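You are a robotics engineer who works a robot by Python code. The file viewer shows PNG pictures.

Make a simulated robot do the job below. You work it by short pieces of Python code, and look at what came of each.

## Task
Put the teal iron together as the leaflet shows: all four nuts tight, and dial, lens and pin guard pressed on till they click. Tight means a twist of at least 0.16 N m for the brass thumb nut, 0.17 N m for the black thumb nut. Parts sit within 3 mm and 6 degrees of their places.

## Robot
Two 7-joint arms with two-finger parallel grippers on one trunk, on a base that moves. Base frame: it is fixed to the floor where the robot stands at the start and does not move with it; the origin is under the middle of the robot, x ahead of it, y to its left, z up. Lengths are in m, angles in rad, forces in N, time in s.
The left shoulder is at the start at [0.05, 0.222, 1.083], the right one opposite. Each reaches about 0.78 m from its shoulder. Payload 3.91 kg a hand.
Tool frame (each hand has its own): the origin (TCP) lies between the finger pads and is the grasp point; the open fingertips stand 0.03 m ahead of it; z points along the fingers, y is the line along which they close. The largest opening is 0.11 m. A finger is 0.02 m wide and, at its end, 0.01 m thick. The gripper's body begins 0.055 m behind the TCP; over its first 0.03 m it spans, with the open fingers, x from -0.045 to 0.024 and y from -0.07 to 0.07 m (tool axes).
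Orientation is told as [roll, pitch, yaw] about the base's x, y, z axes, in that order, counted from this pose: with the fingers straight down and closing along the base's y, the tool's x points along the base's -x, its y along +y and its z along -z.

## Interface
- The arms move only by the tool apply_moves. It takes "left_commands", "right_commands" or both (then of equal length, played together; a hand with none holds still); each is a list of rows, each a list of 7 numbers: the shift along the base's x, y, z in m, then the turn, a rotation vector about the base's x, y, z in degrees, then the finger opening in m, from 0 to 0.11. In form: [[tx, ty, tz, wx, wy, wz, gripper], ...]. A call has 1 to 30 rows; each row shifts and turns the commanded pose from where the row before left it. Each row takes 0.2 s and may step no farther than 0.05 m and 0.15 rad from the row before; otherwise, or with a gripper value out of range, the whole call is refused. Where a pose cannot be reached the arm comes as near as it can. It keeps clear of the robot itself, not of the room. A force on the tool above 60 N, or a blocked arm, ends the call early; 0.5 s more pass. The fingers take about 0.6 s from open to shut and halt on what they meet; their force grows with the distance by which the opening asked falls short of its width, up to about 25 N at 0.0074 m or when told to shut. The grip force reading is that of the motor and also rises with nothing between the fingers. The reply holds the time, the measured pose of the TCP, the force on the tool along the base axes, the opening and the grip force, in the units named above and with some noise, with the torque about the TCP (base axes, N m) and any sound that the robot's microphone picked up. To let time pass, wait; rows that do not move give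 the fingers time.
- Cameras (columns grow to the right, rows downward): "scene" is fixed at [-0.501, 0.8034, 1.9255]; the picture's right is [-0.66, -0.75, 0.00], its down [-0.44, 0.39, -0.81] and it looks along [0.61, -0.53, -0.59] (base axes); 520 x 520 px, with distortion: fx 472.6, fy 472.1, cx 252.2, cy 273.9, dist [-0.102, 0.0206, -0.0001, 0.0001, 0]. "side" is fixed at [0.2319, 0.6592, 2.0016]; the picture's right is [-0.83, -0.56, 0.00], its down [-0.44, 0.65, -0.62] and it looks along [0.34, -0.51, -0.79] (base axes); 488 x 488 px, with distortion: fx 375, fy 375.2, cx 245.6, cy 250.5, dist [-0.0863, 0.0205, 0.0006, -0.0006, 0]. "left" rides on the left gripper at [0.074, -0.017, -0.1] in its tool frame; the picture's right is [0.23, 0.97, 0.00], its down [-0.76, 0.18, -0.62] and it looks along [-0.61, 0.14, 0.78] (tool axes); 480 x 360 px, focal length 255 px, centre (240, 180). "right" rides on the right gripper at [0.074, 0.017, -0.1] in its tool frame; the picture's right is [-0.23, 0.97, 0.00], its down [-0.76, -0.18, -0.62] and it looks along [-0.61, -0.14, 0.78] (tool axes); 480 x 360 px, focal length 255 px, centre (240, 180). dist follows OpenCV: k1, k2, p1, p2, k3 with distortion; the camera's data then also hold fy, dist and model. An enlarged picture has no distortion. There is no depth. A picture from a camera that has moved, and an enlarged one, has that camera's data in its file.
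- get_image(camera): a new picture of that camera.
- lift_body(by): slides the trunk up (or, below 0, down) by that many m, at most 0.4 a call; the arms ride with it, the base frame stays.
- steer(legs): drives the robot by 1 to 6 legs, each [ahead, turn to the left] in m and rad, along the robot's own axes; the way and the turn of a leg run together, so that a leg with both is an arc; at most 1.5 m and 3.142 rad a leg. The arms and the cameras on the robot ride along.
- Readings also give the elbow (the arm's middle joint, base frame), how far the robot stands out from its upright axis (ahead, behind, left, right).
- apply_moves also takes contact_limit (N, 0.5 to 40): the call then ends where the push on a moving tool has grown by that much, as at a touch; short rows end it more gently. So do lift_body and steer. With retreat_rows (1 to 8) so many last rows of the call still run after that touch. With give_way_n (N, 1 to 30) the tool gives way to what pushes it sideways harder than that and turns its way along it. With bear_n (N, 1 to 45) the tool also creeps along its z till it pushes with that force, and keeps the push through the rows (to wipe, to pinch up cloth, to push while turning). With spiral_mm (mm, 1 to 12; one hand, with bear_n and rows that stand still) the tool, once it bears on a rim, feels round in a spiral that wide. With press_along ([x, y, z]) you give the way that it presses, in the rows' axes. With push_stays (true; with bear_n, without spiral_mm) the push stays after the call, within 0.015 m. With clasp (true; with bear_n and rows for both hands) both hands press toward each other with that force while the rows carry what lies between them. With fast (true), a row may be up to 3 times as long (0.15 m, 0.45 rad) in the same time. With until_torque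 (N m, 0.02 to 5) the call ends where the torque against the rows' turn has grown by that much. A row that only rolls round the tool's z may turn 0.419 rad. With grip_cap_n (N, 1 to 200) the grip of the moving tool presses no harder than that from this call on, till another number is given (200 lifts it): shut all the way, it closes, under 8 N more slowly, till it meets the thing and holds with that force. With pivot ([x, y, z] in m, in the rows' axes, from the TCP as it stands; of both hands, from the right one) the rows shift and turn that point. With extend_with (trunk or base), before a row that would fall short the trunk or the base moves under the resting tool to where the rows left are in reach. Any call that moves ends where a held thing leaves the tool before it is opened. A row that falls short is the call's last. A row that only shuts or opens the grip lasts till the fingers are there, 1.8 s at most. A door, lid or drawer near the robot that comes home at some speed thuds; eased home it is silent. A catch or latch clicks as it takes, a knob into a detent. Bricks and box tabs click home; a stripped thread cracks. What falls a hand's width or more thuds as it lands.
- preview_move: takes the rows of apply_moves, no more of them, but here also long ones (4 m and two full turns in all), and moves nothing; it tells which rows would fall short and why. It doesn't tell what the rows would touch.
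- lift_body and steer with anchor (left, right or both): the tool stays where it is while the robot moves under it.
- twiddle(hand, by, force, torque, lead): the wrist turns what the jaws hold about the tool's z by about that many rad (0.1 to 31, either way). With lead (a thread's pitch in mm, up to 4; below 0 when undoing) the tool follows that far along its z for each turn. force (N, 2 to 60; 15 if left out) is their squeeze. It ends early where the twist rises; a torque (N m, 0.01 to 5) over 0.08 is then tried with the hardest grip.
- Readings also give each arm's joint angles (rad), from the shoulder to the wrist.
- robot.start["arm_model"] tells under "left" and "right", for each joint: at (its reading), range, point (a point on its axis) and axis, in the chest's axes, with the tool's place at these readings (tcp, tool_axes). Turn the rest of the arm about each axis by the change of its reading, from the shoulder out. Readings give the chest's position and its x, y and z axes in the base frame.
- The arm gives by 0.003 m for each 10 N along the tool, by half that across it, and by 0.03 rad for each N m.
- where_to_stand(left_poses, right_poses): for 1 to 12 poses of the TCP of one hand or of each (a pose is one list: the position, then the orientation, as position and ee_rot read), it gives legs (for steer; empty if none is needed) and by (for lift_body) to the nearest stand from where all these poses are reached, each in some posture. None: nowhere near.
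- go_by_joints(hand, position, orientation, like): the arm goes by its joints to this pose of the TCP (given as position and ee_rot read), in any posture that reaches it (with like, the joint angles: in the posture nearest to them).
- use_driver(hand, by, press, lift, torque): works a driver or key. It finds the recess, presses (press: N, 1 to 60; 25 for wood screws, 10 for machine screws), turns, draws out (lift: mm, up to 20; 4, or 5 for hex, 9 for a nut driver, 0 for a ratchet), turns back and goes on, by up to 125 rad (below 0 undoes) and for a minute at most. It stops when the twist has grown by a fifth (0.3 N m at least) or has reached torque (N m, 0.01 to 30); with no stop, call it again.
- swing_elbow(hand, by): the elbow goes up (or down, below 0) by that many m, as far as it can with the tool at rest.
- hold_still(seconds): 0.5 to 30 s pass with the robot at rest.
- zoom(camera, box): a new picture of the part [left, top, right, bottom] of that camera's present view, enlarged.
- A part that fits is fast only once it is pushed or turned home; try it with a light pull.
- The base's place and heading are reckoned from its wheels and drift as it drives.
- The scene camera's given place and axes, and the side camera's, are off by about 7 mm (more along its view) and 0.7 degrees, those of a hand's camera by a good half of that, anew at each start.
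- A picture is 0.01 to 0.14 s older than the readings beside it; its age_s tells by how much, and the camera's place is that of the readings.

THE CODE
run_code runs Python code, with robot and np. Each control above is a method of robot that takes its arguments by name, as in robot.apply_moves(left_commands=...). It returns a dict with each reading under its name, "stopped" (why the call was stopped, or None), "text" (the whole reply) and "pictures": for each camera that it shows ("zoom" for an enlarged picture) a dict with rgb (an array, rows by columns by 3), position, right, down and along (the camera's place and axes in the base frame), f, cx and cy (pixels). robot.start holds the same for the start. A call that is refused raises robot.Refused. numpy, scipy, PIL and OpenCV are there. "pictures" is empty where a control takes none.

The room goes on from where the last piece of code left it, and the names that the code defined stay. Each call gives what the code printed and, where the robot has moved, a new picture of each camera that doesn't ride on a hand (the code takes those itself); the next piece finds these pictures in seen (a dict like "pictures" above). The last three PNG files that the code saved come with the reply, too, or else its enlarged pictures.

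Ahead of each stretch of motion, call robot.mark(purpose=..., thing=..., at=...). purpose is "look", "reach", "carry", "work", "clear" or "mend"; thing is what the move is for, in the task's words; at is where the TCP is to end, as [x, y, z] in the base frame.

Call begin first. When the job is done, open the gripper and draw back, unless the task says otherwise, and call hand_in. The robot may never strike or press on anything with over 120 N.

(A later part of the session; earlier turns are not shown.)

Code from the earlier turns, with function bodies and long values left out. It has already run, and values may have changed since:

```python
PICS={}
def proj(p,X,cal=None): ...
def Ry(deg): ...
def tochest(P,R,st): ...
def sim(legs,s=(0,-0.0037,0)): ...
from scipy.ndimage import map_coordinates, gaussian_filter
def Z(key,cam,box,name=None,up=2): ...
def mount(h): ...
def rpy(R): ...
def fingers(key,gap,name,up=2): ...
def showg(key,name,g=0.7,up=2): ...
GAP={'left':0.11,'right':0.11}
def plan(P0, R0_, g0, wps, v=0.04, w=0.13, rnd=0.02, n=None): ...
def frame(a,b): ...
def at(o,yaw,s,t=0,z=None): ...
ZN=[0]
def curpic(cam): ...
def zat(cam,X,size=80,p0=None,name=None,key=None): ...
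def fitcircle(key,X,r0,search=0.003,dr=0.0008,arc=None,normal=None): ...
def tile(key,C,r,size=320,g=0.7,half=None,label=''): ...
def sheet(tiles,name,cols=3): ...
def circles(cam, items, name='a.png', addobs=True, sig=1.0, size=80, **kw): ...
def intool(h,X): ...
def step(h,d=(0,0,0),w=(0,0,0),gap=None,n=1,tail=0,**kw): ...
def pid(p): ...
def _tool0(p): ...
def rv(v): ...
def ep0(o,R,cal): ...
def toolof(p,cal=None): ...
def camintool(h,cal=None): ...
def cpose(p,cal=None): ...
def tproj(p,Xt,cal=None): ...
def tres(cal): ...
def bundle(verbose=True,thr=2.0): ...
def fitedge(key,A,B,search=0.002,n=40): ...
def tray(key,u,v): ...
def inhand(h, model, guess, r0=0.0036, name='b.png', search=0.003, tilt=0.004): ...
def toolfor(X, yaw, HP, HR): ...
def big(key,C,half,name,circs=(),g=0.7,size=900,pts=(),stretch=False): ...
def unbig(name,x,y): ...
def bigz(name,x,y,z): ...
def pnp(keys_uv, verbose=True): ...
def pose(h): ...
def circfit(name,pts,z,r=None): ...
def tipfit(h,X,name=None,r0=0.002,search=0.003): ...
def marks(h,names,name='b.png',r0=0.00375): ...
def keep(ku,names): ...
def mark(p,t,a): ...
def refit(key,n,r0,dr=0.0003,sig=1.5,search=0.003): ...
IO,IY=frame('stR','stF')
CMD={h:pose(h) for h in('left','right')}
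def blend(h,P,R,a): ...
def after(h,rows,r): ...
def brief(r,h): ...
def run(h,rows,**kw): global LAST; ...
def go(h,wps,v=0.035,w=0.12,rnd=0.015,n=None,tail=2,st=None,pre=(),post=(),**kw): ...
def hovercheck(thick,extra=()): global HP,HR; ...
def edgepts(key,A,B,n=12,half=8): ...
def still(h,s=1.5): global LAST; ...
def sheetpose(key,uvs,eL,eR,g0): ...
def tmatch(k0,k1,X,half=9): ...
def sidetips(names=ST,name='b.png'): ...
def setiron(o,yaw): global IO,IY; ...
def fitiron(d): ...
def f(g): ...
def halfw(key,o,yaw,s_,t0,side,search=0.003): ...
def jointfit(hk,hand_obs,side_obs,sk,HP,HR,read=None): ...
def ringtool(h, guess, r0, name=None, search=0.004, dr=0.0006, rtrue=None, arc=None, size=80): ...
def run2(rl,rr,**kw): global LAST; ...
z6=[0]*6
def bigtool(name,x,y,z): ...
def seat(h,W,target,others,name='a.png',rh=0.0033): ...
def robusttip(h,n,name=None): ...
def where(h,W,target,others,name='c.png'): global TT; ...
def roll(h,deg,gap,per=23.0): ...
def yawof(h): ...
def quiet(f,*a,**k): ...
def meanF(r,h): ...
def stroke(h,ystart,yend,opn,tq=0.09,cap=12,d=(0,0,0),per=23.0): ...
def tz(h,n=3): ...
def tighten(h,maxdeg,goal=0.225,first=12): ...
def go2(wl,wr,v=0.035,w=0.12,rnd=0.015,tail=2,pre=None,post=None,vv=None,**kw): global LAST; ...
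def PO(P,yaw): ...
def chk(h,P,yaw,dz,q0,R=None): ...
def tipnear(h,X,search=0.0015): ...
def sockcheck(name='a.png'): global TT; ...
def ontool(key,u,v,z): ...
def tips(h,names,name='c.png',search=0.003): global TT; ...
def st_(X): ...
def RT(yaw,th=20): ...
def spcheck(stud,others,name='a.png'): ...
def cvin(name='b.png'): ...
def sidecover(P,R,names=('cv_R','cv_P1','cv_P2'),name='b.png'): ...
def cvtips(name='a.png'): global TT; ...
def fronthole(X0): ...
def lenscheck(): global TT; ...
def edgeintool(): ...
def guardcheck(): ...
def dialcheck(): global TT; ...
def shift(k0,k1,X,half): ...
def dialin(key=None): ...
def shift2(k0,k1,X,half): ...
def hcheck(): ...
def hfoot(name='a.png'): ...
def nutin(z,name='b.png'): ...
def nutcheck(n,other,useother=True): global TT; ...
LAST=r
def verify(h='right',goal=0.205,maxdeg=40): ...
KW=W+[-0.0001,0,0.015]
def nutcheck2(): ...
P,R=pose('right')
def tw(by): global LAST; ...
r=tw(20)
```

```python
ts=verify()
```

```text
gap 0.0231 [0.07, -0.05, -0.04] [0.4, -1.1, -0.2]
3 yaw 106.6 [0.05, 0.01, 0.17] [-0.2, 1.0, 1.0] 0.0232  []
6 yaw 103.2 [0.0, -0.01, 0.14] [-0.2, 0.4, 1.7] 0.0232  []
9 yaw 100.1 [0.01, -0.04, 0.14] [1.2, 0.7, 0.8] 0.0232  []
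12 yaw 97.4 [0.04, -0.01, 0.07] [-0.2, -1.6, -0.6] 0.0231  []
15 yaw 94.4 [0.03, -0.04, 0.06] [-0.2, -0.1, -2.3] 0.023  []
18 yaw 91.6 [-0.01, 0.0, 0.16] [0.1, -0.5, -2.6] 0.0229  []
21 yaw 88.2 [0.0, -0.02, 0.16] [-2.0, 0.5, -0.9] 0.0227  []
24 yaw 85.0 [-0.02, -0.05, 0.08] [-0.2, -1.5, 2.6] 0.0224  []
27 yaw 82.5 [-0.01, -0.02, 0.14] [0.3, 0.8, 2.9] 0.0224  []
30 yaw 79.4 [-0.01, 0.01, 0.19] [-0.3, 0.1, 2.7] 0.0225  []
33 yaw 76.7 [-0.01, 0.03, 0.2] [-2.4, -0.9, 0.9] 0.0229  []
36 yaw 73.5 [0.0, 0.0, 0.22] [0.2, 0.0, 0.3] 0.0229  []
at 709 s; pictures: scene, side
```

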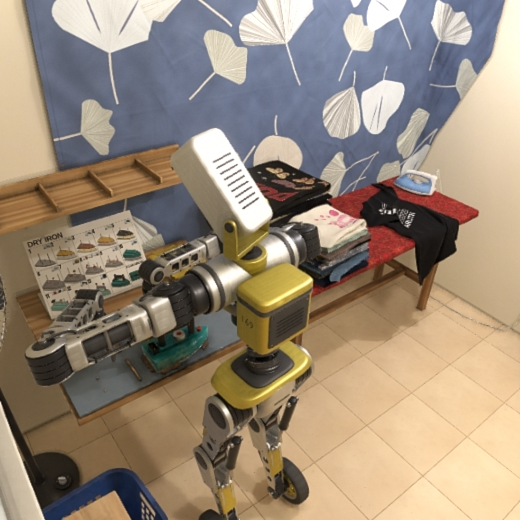

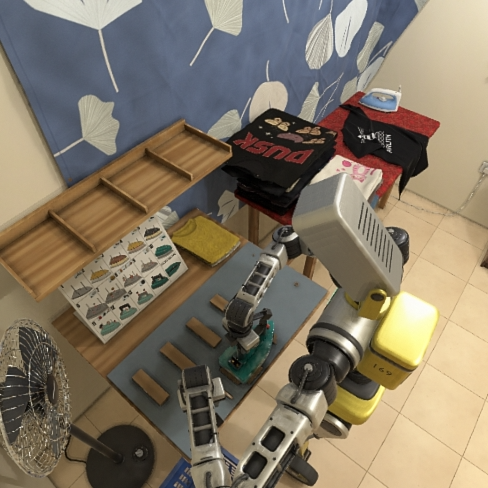

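```python
k0=nutin(0.0205,'a.png')
for i in range(2):
    r=quiet(run,'right',roll('right',2,0.0,2)); print('yaw %.1f'%rpy(pose('right')[1])[2],r['right_torque'],r['right_force'],r['right_finger_gap'],[l for l in r['text'].split('\n') if 'heard' in l])
k1=nutin(0.0205,'b.png')
```

```text
nut top in tool [ 1.3522  0.0144 20.512 ] 0.01190055105878531 6.349863598093978
yaw 71.5 [-0.02, 0.03, 0.24] [0.0, -1.0, 3.7] 0.0229 []
yaw 69.5 [-0.02, -0.01, 0.3] [-0.2, 0.3, 1.5] 0.023 []
nut top in tool [ 1.3387  0.0102 20.5079] 0.011916252322733948 6.597853902848149
at 710 s; pictures: scene, side, a.png, b.png
```

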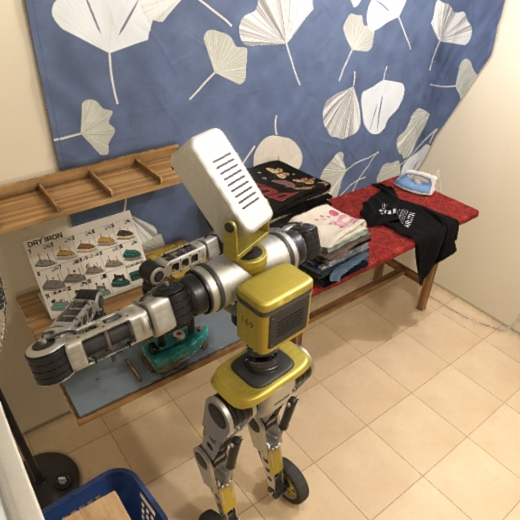

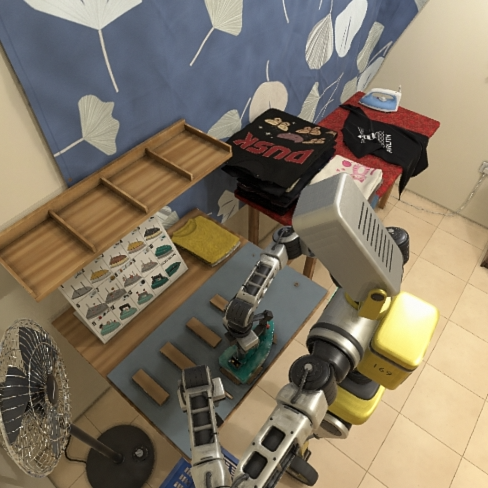

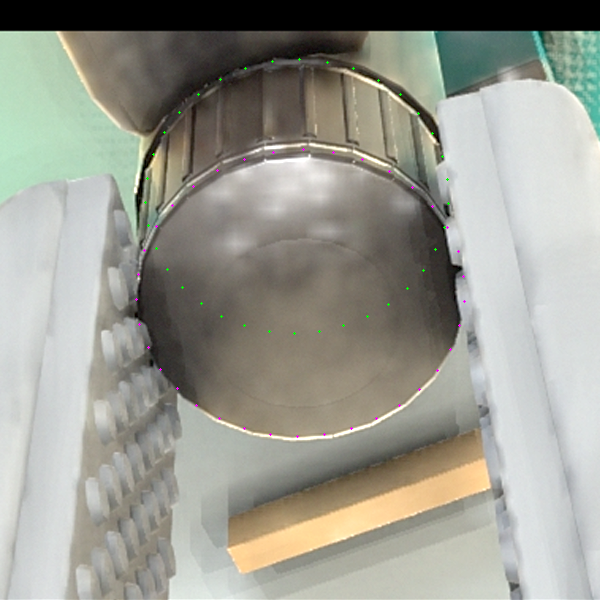

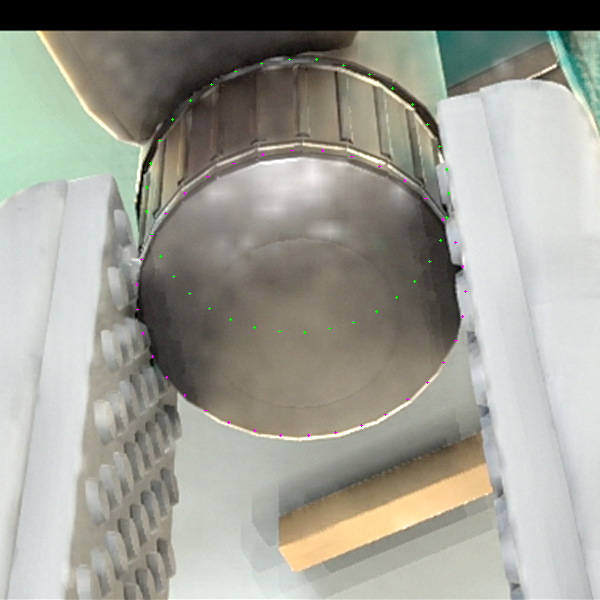

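```python
Pr=CMD['right'][0]; Tf=np.array([0.4989,0.1610,0.9475])
mark('work','black thumb nut',Tf)
r=go('right',[(Pr+[0,0,0.026],None,0.037),(Tf+[0,0,0.027],Ry(98),0.037),(Tf,Ry(98),0.037)],v=0.02,w=0.12,rnd=0.006,pre=[z6+[0.037]],tail=3)
W=nutin(0.0195,'a.png')
```

```text
right t 713.1 P [0.499  0.1617 0.9476] rpy [-0.22 -0.2  97.78] read [0.5016, 0.1613, 0.9467] F [-0.1, 0.3, -0.1] T [0.0, -0.03, -0.02] gap 0.0366 0.0 stopped: None
   true-cmd mm [0.1 0.7 0.1] [ 0.23 -0.19 -0.22]
nut top in tool [-0.4723  2.2568 19.493 ] 0.01200641226637124 7.7172603441701755
at 713 s; pictures: scene, side, a.png
```

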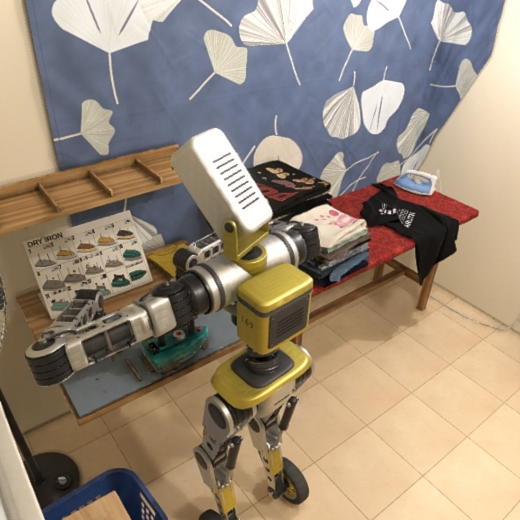

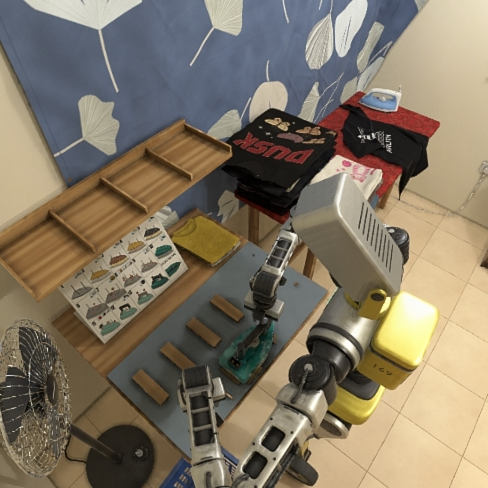

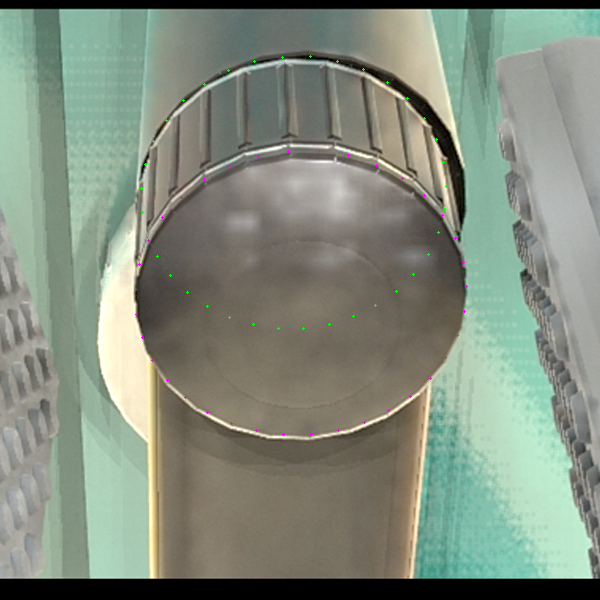

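```python
P,R=pose('right'); d=R@[0,0.0021,0]
r=quiet(run,'right',[[d[0],d[1],0,0,0,0,0.031],z6+[0.031]])
r=quiet(run,'right',[z6+[0.0]],grip_cap_n=200); print('gap',r['right_finger_gap'],r['right_torque'],r['right_force'])
ts=[]
for i in range(4):
    r=quiet(run,'right',roll('right',2,0.0,2)); ts.append(r['right_torque'][2]); print('yaw %.1f'%rpy(pose('right')[1])[2],r['right_torque'],r['right_force'],r['right_finger_gap'],[l for l in r['text'].split('\n') if 'heard' in l])
    if len(ts)>1 and np.mean(ts[-2:])>0.215: break
```

```text
gap 0.0228 [0.04, -0.08, -0.02] [0.3, 0.2, 1.1]
yaw 96.1 [0.0, -0.03, 0.21] [2.7, 1.4, -0.5] 0.023 []
yaw 93.9 [0.04, -0.04, 0.17] [2.1, 2.4, -0.4] 0.023 []
yaw 92.0 [-0.04, -0.06, 0.15] [0.5, -0.5, 0.4] 0.023 []
yaw 90.2 [0.02, -0.03, 0.19] [0.6, -0.1, -0.6] 0.0231 []
at 716 s; pictures: scene, side
```

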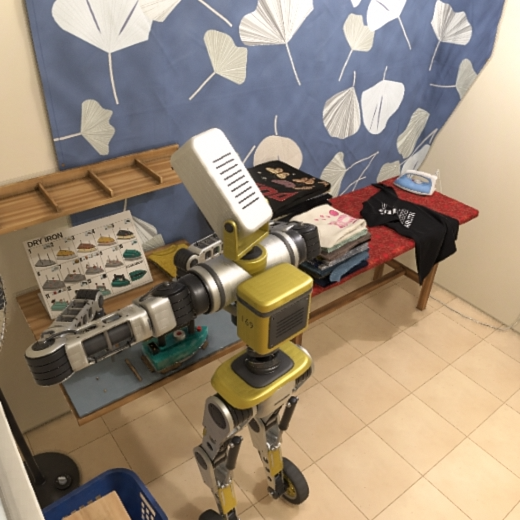

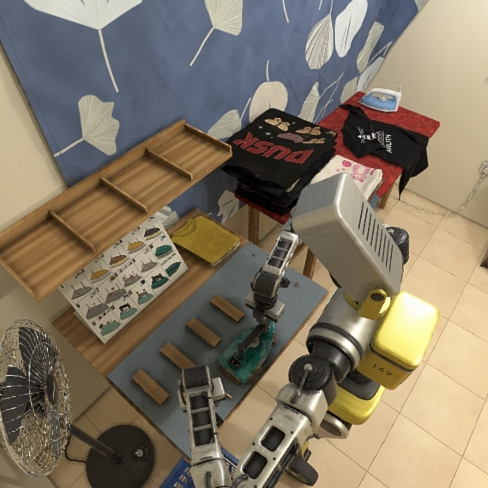

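```python
kb=[x for x in PICS if x.startswith('z') and PICS[x]['cam']=='right'][-1]
W=nutin(0.0195,'a.png'); ka='z%d'%ZN[0]
def ribs(k):
    P,R=toolof(PICS[k]); C,r_,s=fitcircle(k,P+R@[0,0,0.0195],0.012,search=0.003,dr=0.0002); a0=np.degrees(np.arctan2(R[1,0],R[0,0]))
    th=np.arange(a0-50,a0+50,0.25); im=PICS[k]['rgb'].astype(float).mean(2); rows=[]
    for dz in np.linspace(0.003,0.012,20):
        X=C+np.stack([0.012*np.cos(np.radians(th)),0.012*np.sin(np.radians(th)),-dz+0*th],1); uv=proj(PICS[k],X)-0.5; rows.append(map_coordinates(im,[uv[:,1],uv[:,0]],order=1))
    p=np.mean(rows,0); p=p-gaussian_filter(p,30); g=np.abs(np.gradient(p)); out=[]
    for N in (24,): ph=np.angle(np.sum(g*np.exp(1j*N*np.radians(th))))/N; out.append(np.degrees(ph)%(360/N))
    return out,a0
print(kb,ribs(kb)); print(ka,ribs(ka))
olds=[x for x in PICS if x.startswith('z') and PICS[x]['cam']=='right']
for k in olds[-32:]:
    P,R=toolof(PICS[k])
    if np.linalg.norm(P[:2]-[0.499,0.161])<0.004 and P[2]<0.95 and abs(rpy(R)[2]-99)<3: print(k,P,rpy(R)[2],ribs(k))
k=zat('side',[0.505,0.22,0.86],81,key='sI8'); showg('sI8','c.png',0.7)
for X,nm in((at(IO,IY,-0.032,0,0.85),'guard'),(at(IO,IY,-0.05,0.05,0.835),'corner'),(at(IO,IY,0.05,0.05,0.835),'side')):
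    print(nm,shift2('sI7','sI8',X,14))
```

```text
nut top in tool [-2.8954 -0.168  19.4949] 0.011934497252038318 6.875481253519166
z321 ([np.float64(13.962663550917764)], np.float64(-82.2235385816617))
z322 ([np.float64(14.018111694486892)], np.float64(-89.79695319380876))
z307 [0.4991 0.1598 0.9469] 99.02839502951251 ([np.float64(14.542068580320523)], np.float64(-80.97160497048753))
z321 [0.499  0.1617 0.9476] 97.7764614183383 ([np.float64(13.962663550917764)], np.float64(-82.2235385816617))
guard [-0.51 -0.35]
corner [-0.15 -0.43]
side [ 0.01 -0.12]
at 716 s; pictures: a.png, c.png
```

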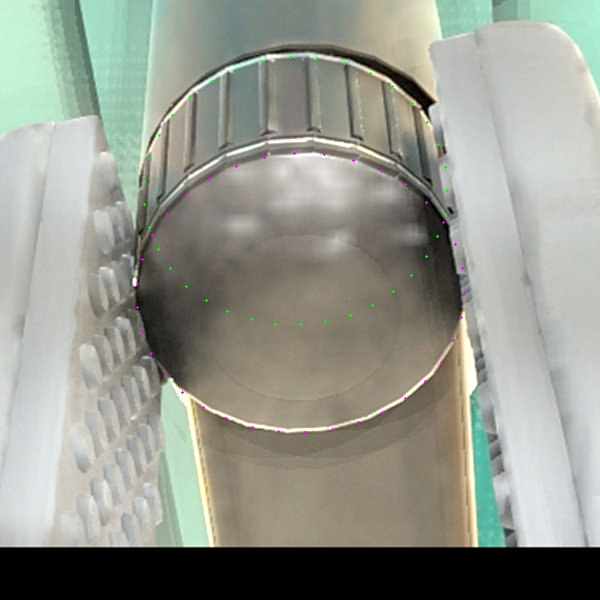

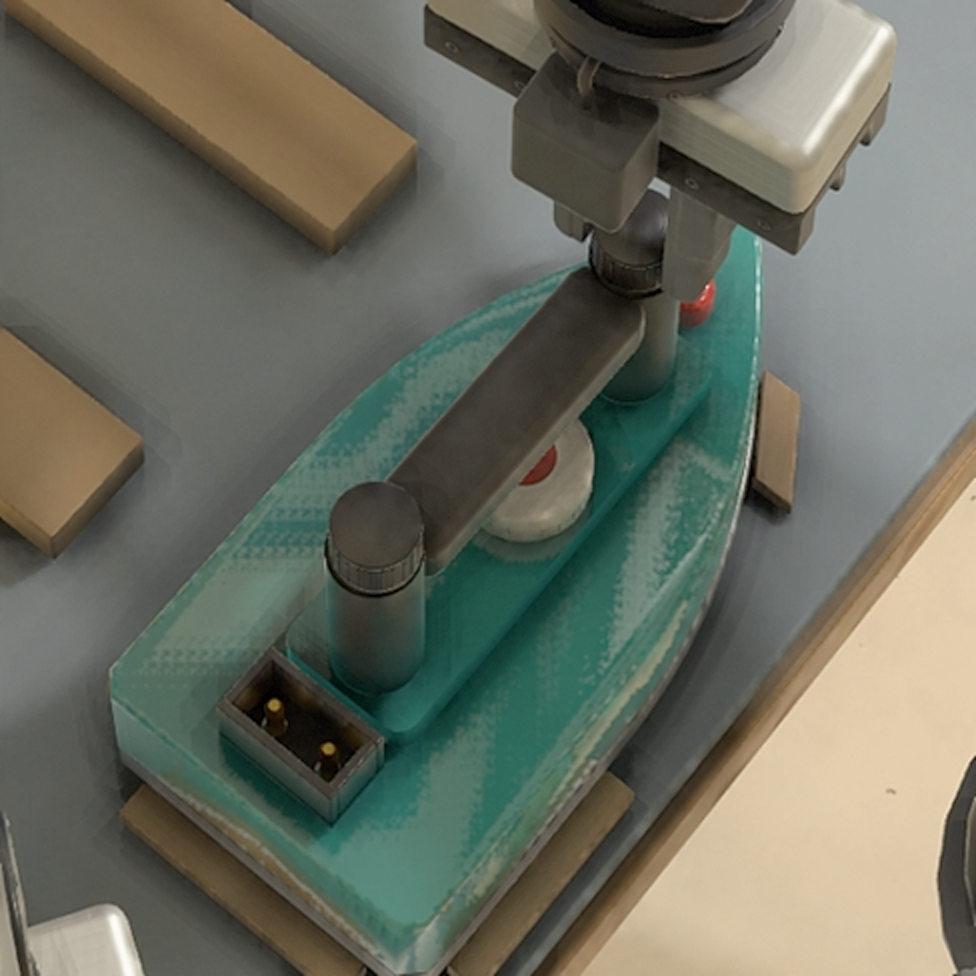

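```python
Pr=np.array(CMD['right'][0]); print(Pr)
mark('clear','front black thumb nut',[0.56,-0.05,1.0])
r=go('right',[(Pr+np.array([0,0,0.045]),None,0.04),([0.56,-0.05,1.0],None,0.05)],pre=[z6+[0.037]])
try:
    print(r['text'][:1500])
except Exception as e:
    print(type(r),e)
import inspect
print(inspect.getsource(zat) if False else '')
```

```text
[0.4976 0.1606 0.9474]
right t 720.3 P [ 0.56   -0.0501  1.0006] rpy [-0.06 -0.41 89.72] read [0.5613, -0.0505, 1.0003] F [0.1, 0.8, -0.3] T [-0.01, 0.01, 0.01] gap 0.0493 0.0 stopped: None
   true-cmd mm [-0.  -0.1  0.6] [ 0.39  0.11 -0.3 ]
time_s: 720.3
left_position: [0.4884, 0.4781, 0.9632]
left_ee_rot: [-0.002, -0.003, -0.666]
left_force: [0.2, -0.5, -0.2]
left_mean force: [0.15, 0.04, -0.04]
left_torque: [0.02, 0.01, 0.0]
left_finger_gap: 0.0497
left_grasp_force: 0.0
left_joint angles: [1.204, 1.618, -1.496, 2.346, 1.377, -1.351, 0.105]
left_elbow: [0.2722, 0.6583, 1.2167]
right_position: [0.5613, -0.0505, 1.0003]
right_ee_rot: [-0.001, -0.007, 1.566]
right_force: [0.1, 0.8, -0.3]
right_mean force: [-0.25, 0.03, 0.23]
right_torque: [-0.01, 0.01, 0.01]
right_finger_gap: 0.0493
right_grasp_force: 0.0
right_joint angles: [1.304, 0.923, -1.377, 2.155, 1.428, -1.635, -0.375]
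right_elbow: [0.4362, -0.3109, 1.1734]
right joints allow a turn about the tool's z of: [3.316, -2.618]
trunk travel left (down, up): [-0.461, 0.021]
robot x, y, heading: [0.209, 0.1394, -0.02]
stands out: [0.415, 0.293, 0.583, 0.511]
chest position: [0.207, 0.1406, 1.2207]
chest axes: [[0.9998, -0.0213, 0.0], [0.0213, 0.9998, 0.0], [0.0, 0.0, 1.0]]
at 720 s; pictures: scene, side
```

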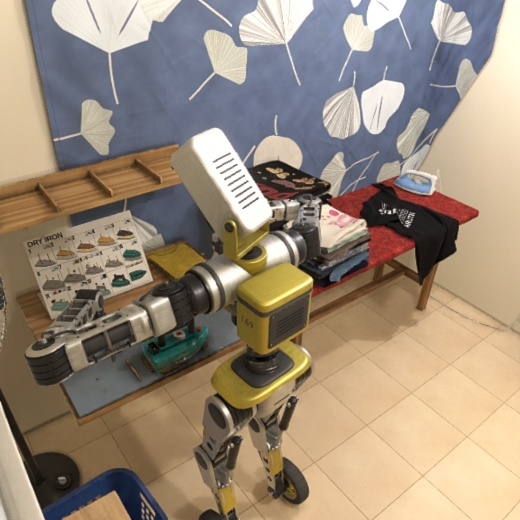

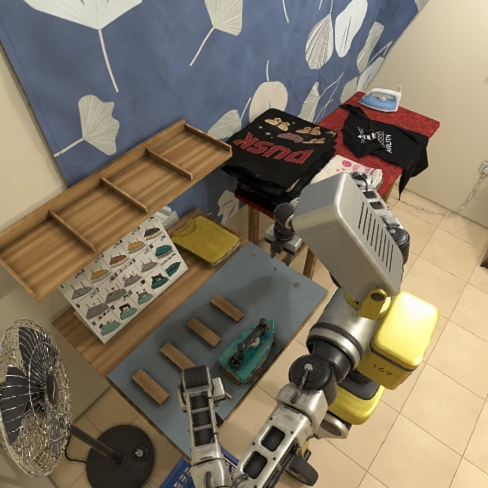

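```python
from PIL import Image
a=robot.zoom(camera='side',box=[205,308,290,393])['pictures']['zoom']['rgb']
b=robot.zoom(camera='side',box=[50,200,335,485])['pictures']['zoom']['rgb']
c=robot.zoom(camera='scene',box=[130,300,220,390])['pictures']['zoom']['rgb']
Image.fromarray(a).resize((900,900),Image.LANCZOS).save('fin_a.png')
Image.fromarray(b).resize((900,900),Image.LANCZOS).save('fin_b.png')
Image.fromarray(c).resize((900,900),Image.LANCZOS).save('fin_c.png')
```

```text
at 720 s; pictures: fin_a.png, fin_b.png, fin_c.png
```

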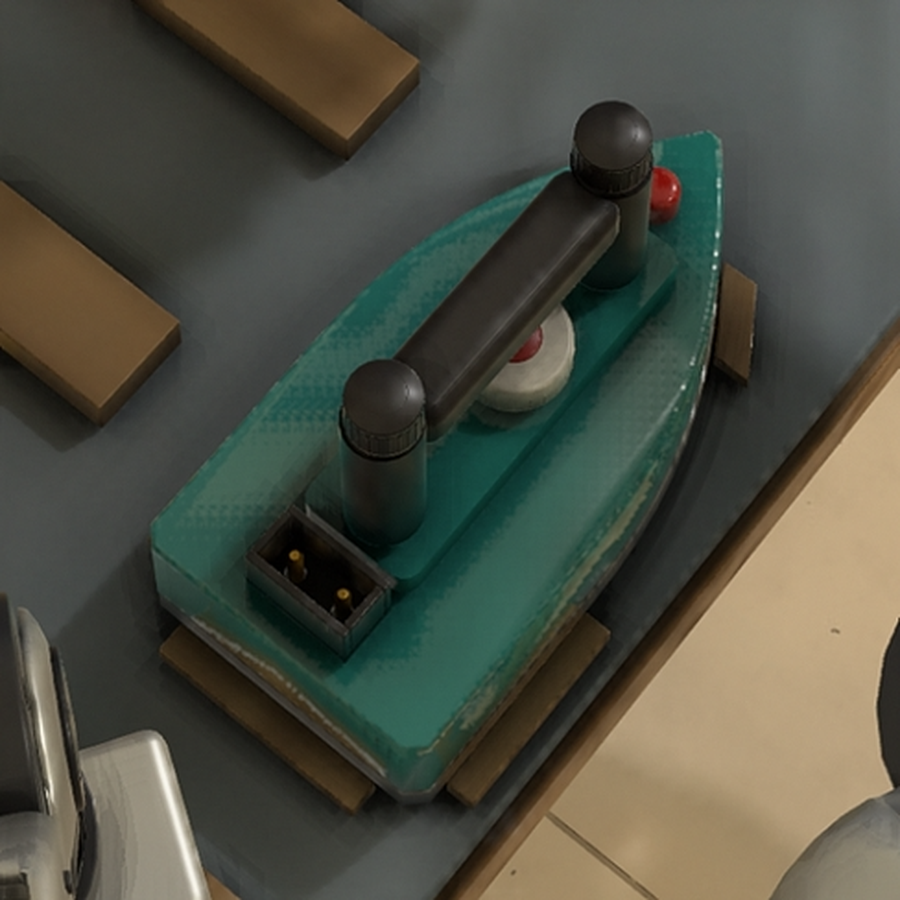

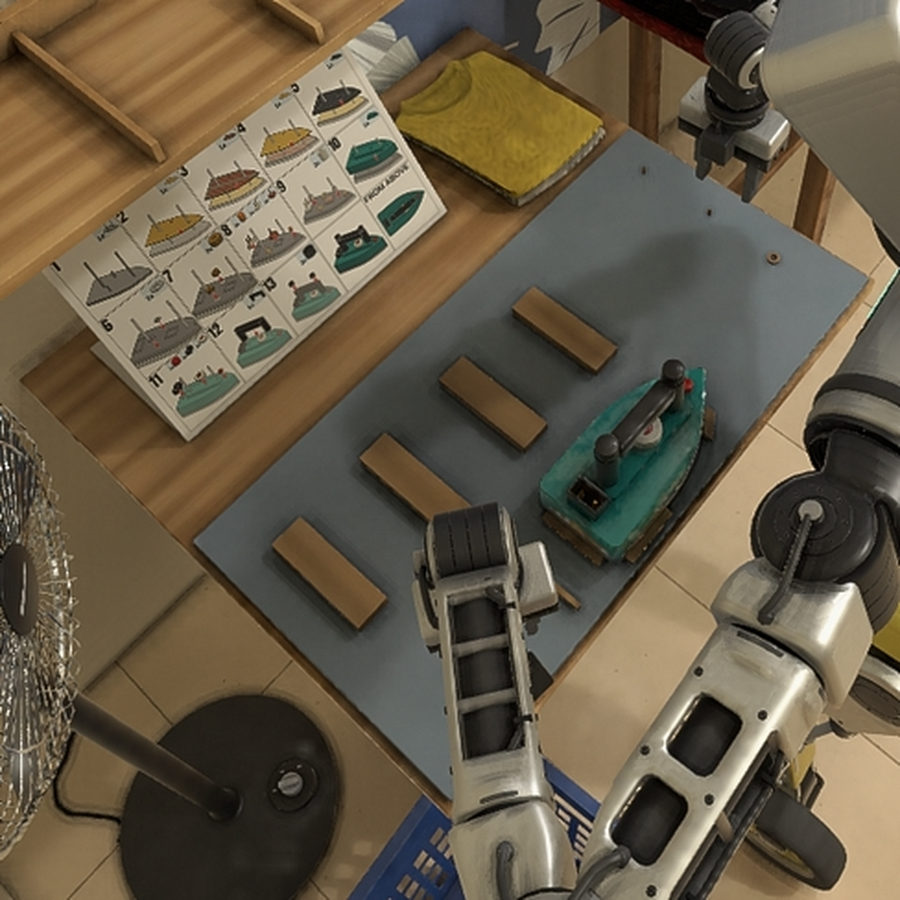

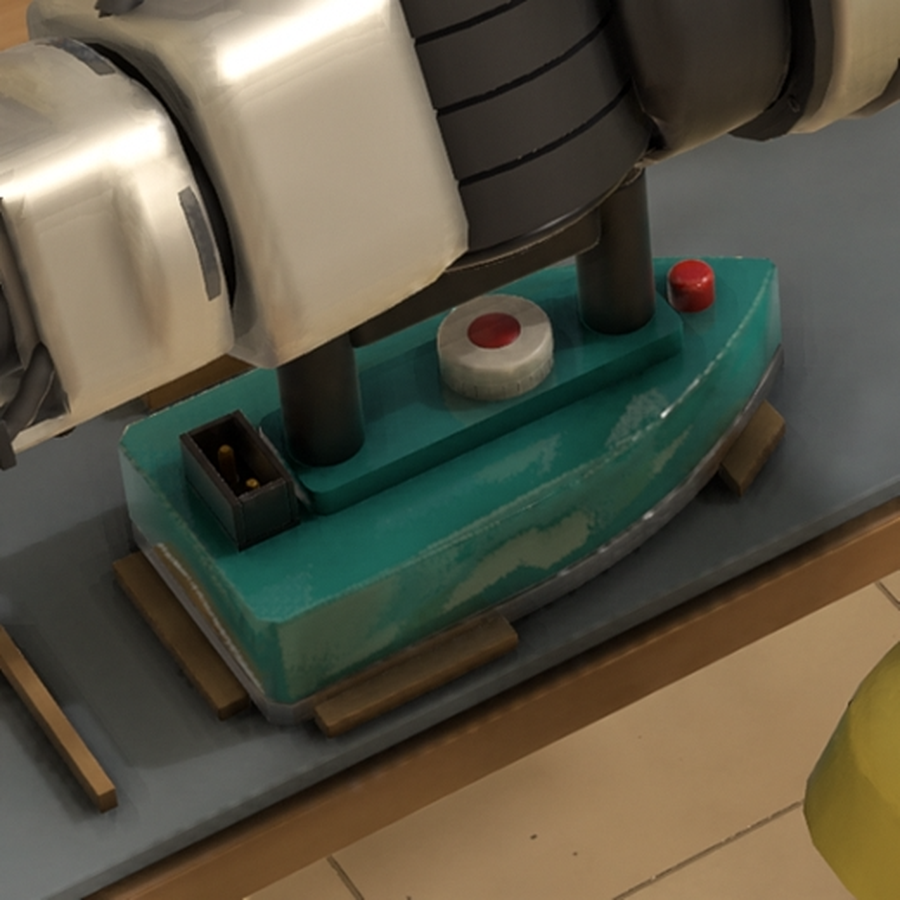

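```python
a=robot.zoom(camera='side',box=[240,235,315,310])['pictures']['zoom']['rgb']
Image.fromarray(a).resize((900,900),Image.LANCZOS).save('fin_d.png')
b=robot.zoom(camera='side',box=[55,205,200,350])['pictures']['zoom']['rgb']
Image.fromarray(b).resize((1100,1100),Image.LANCZOS).save('fin_e.png')
c=robot.get_image(camera='right')['pictures']['right']['rgb']
Image.fromarray(c).resize((960,720),Image.LANCZOS).save('fin_f.png')
```

```text
at 720 s; pictures: fin_d.png, fin_e.png, fin_f.png
```

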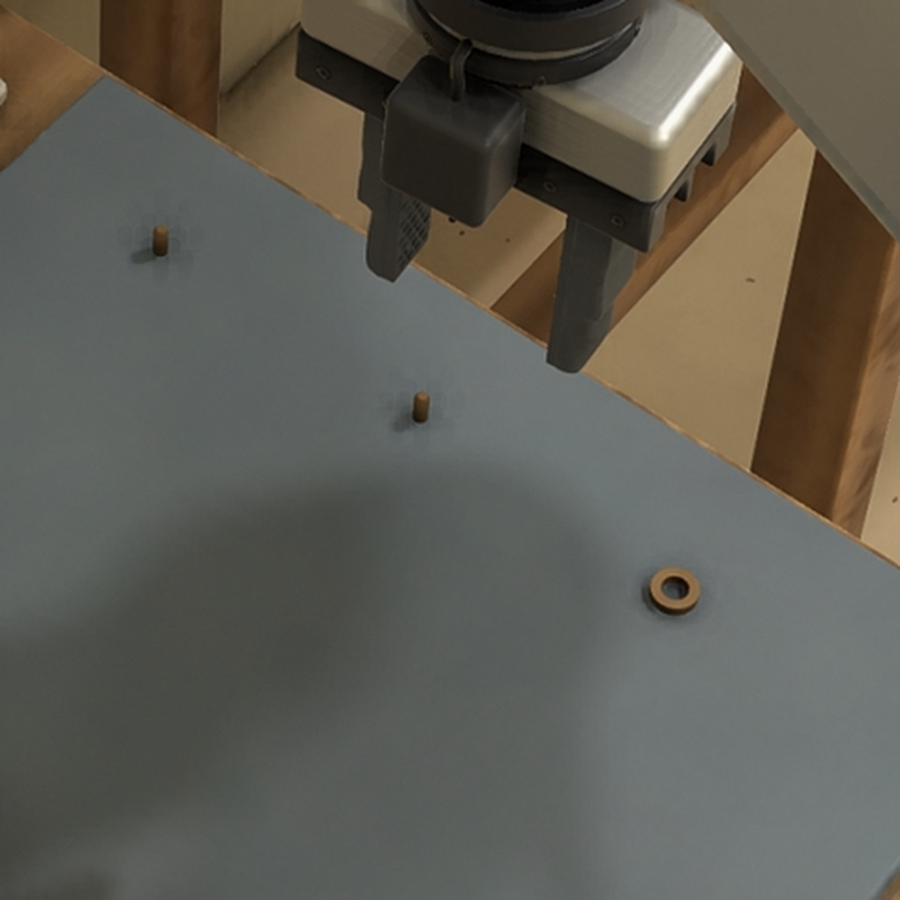

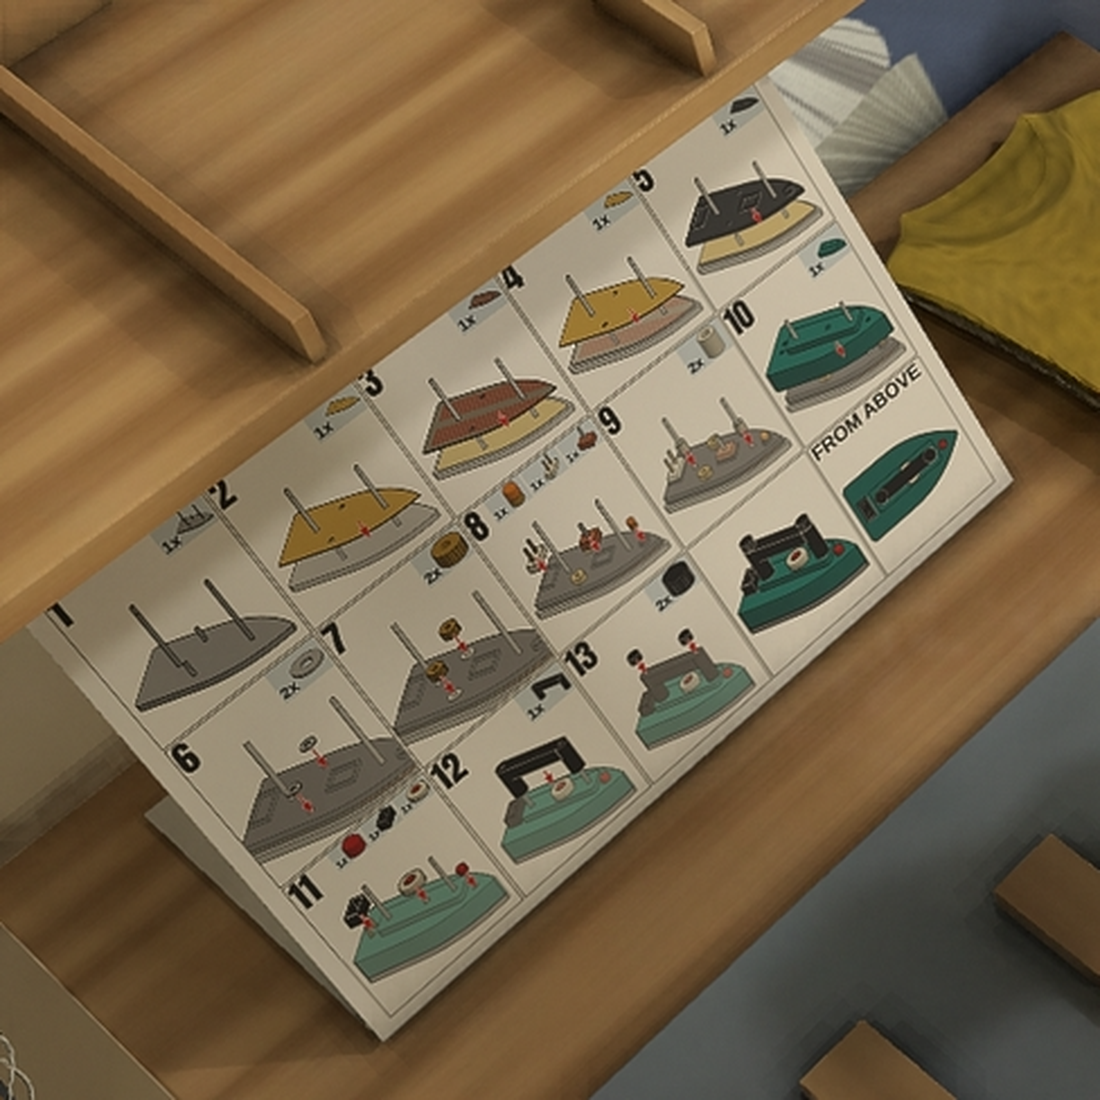

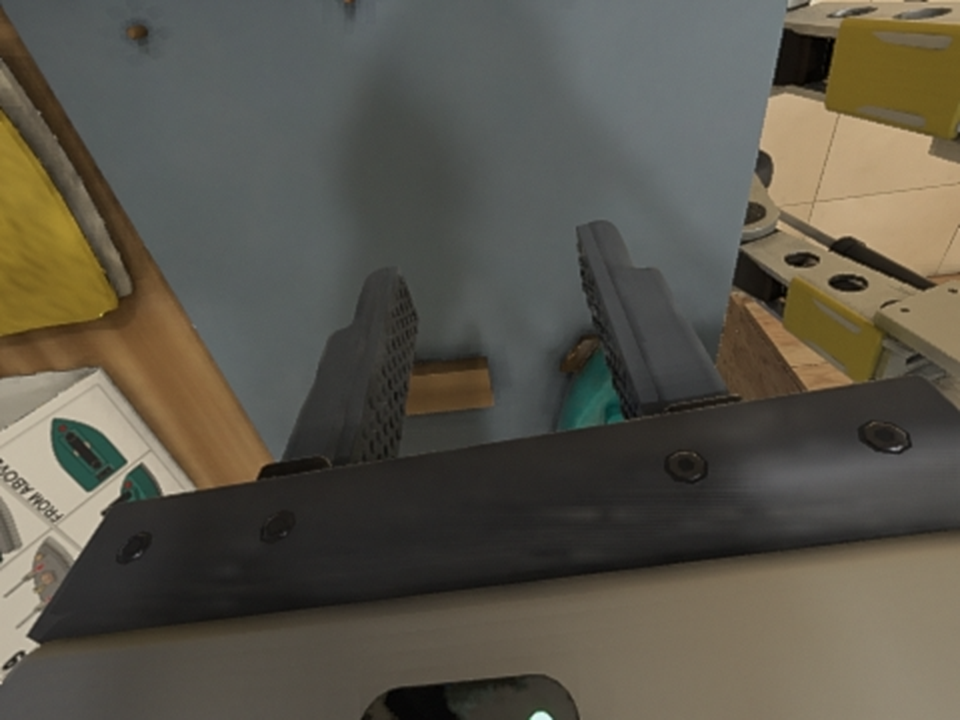

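Request:
hand_in()

```text
Handed in.
```

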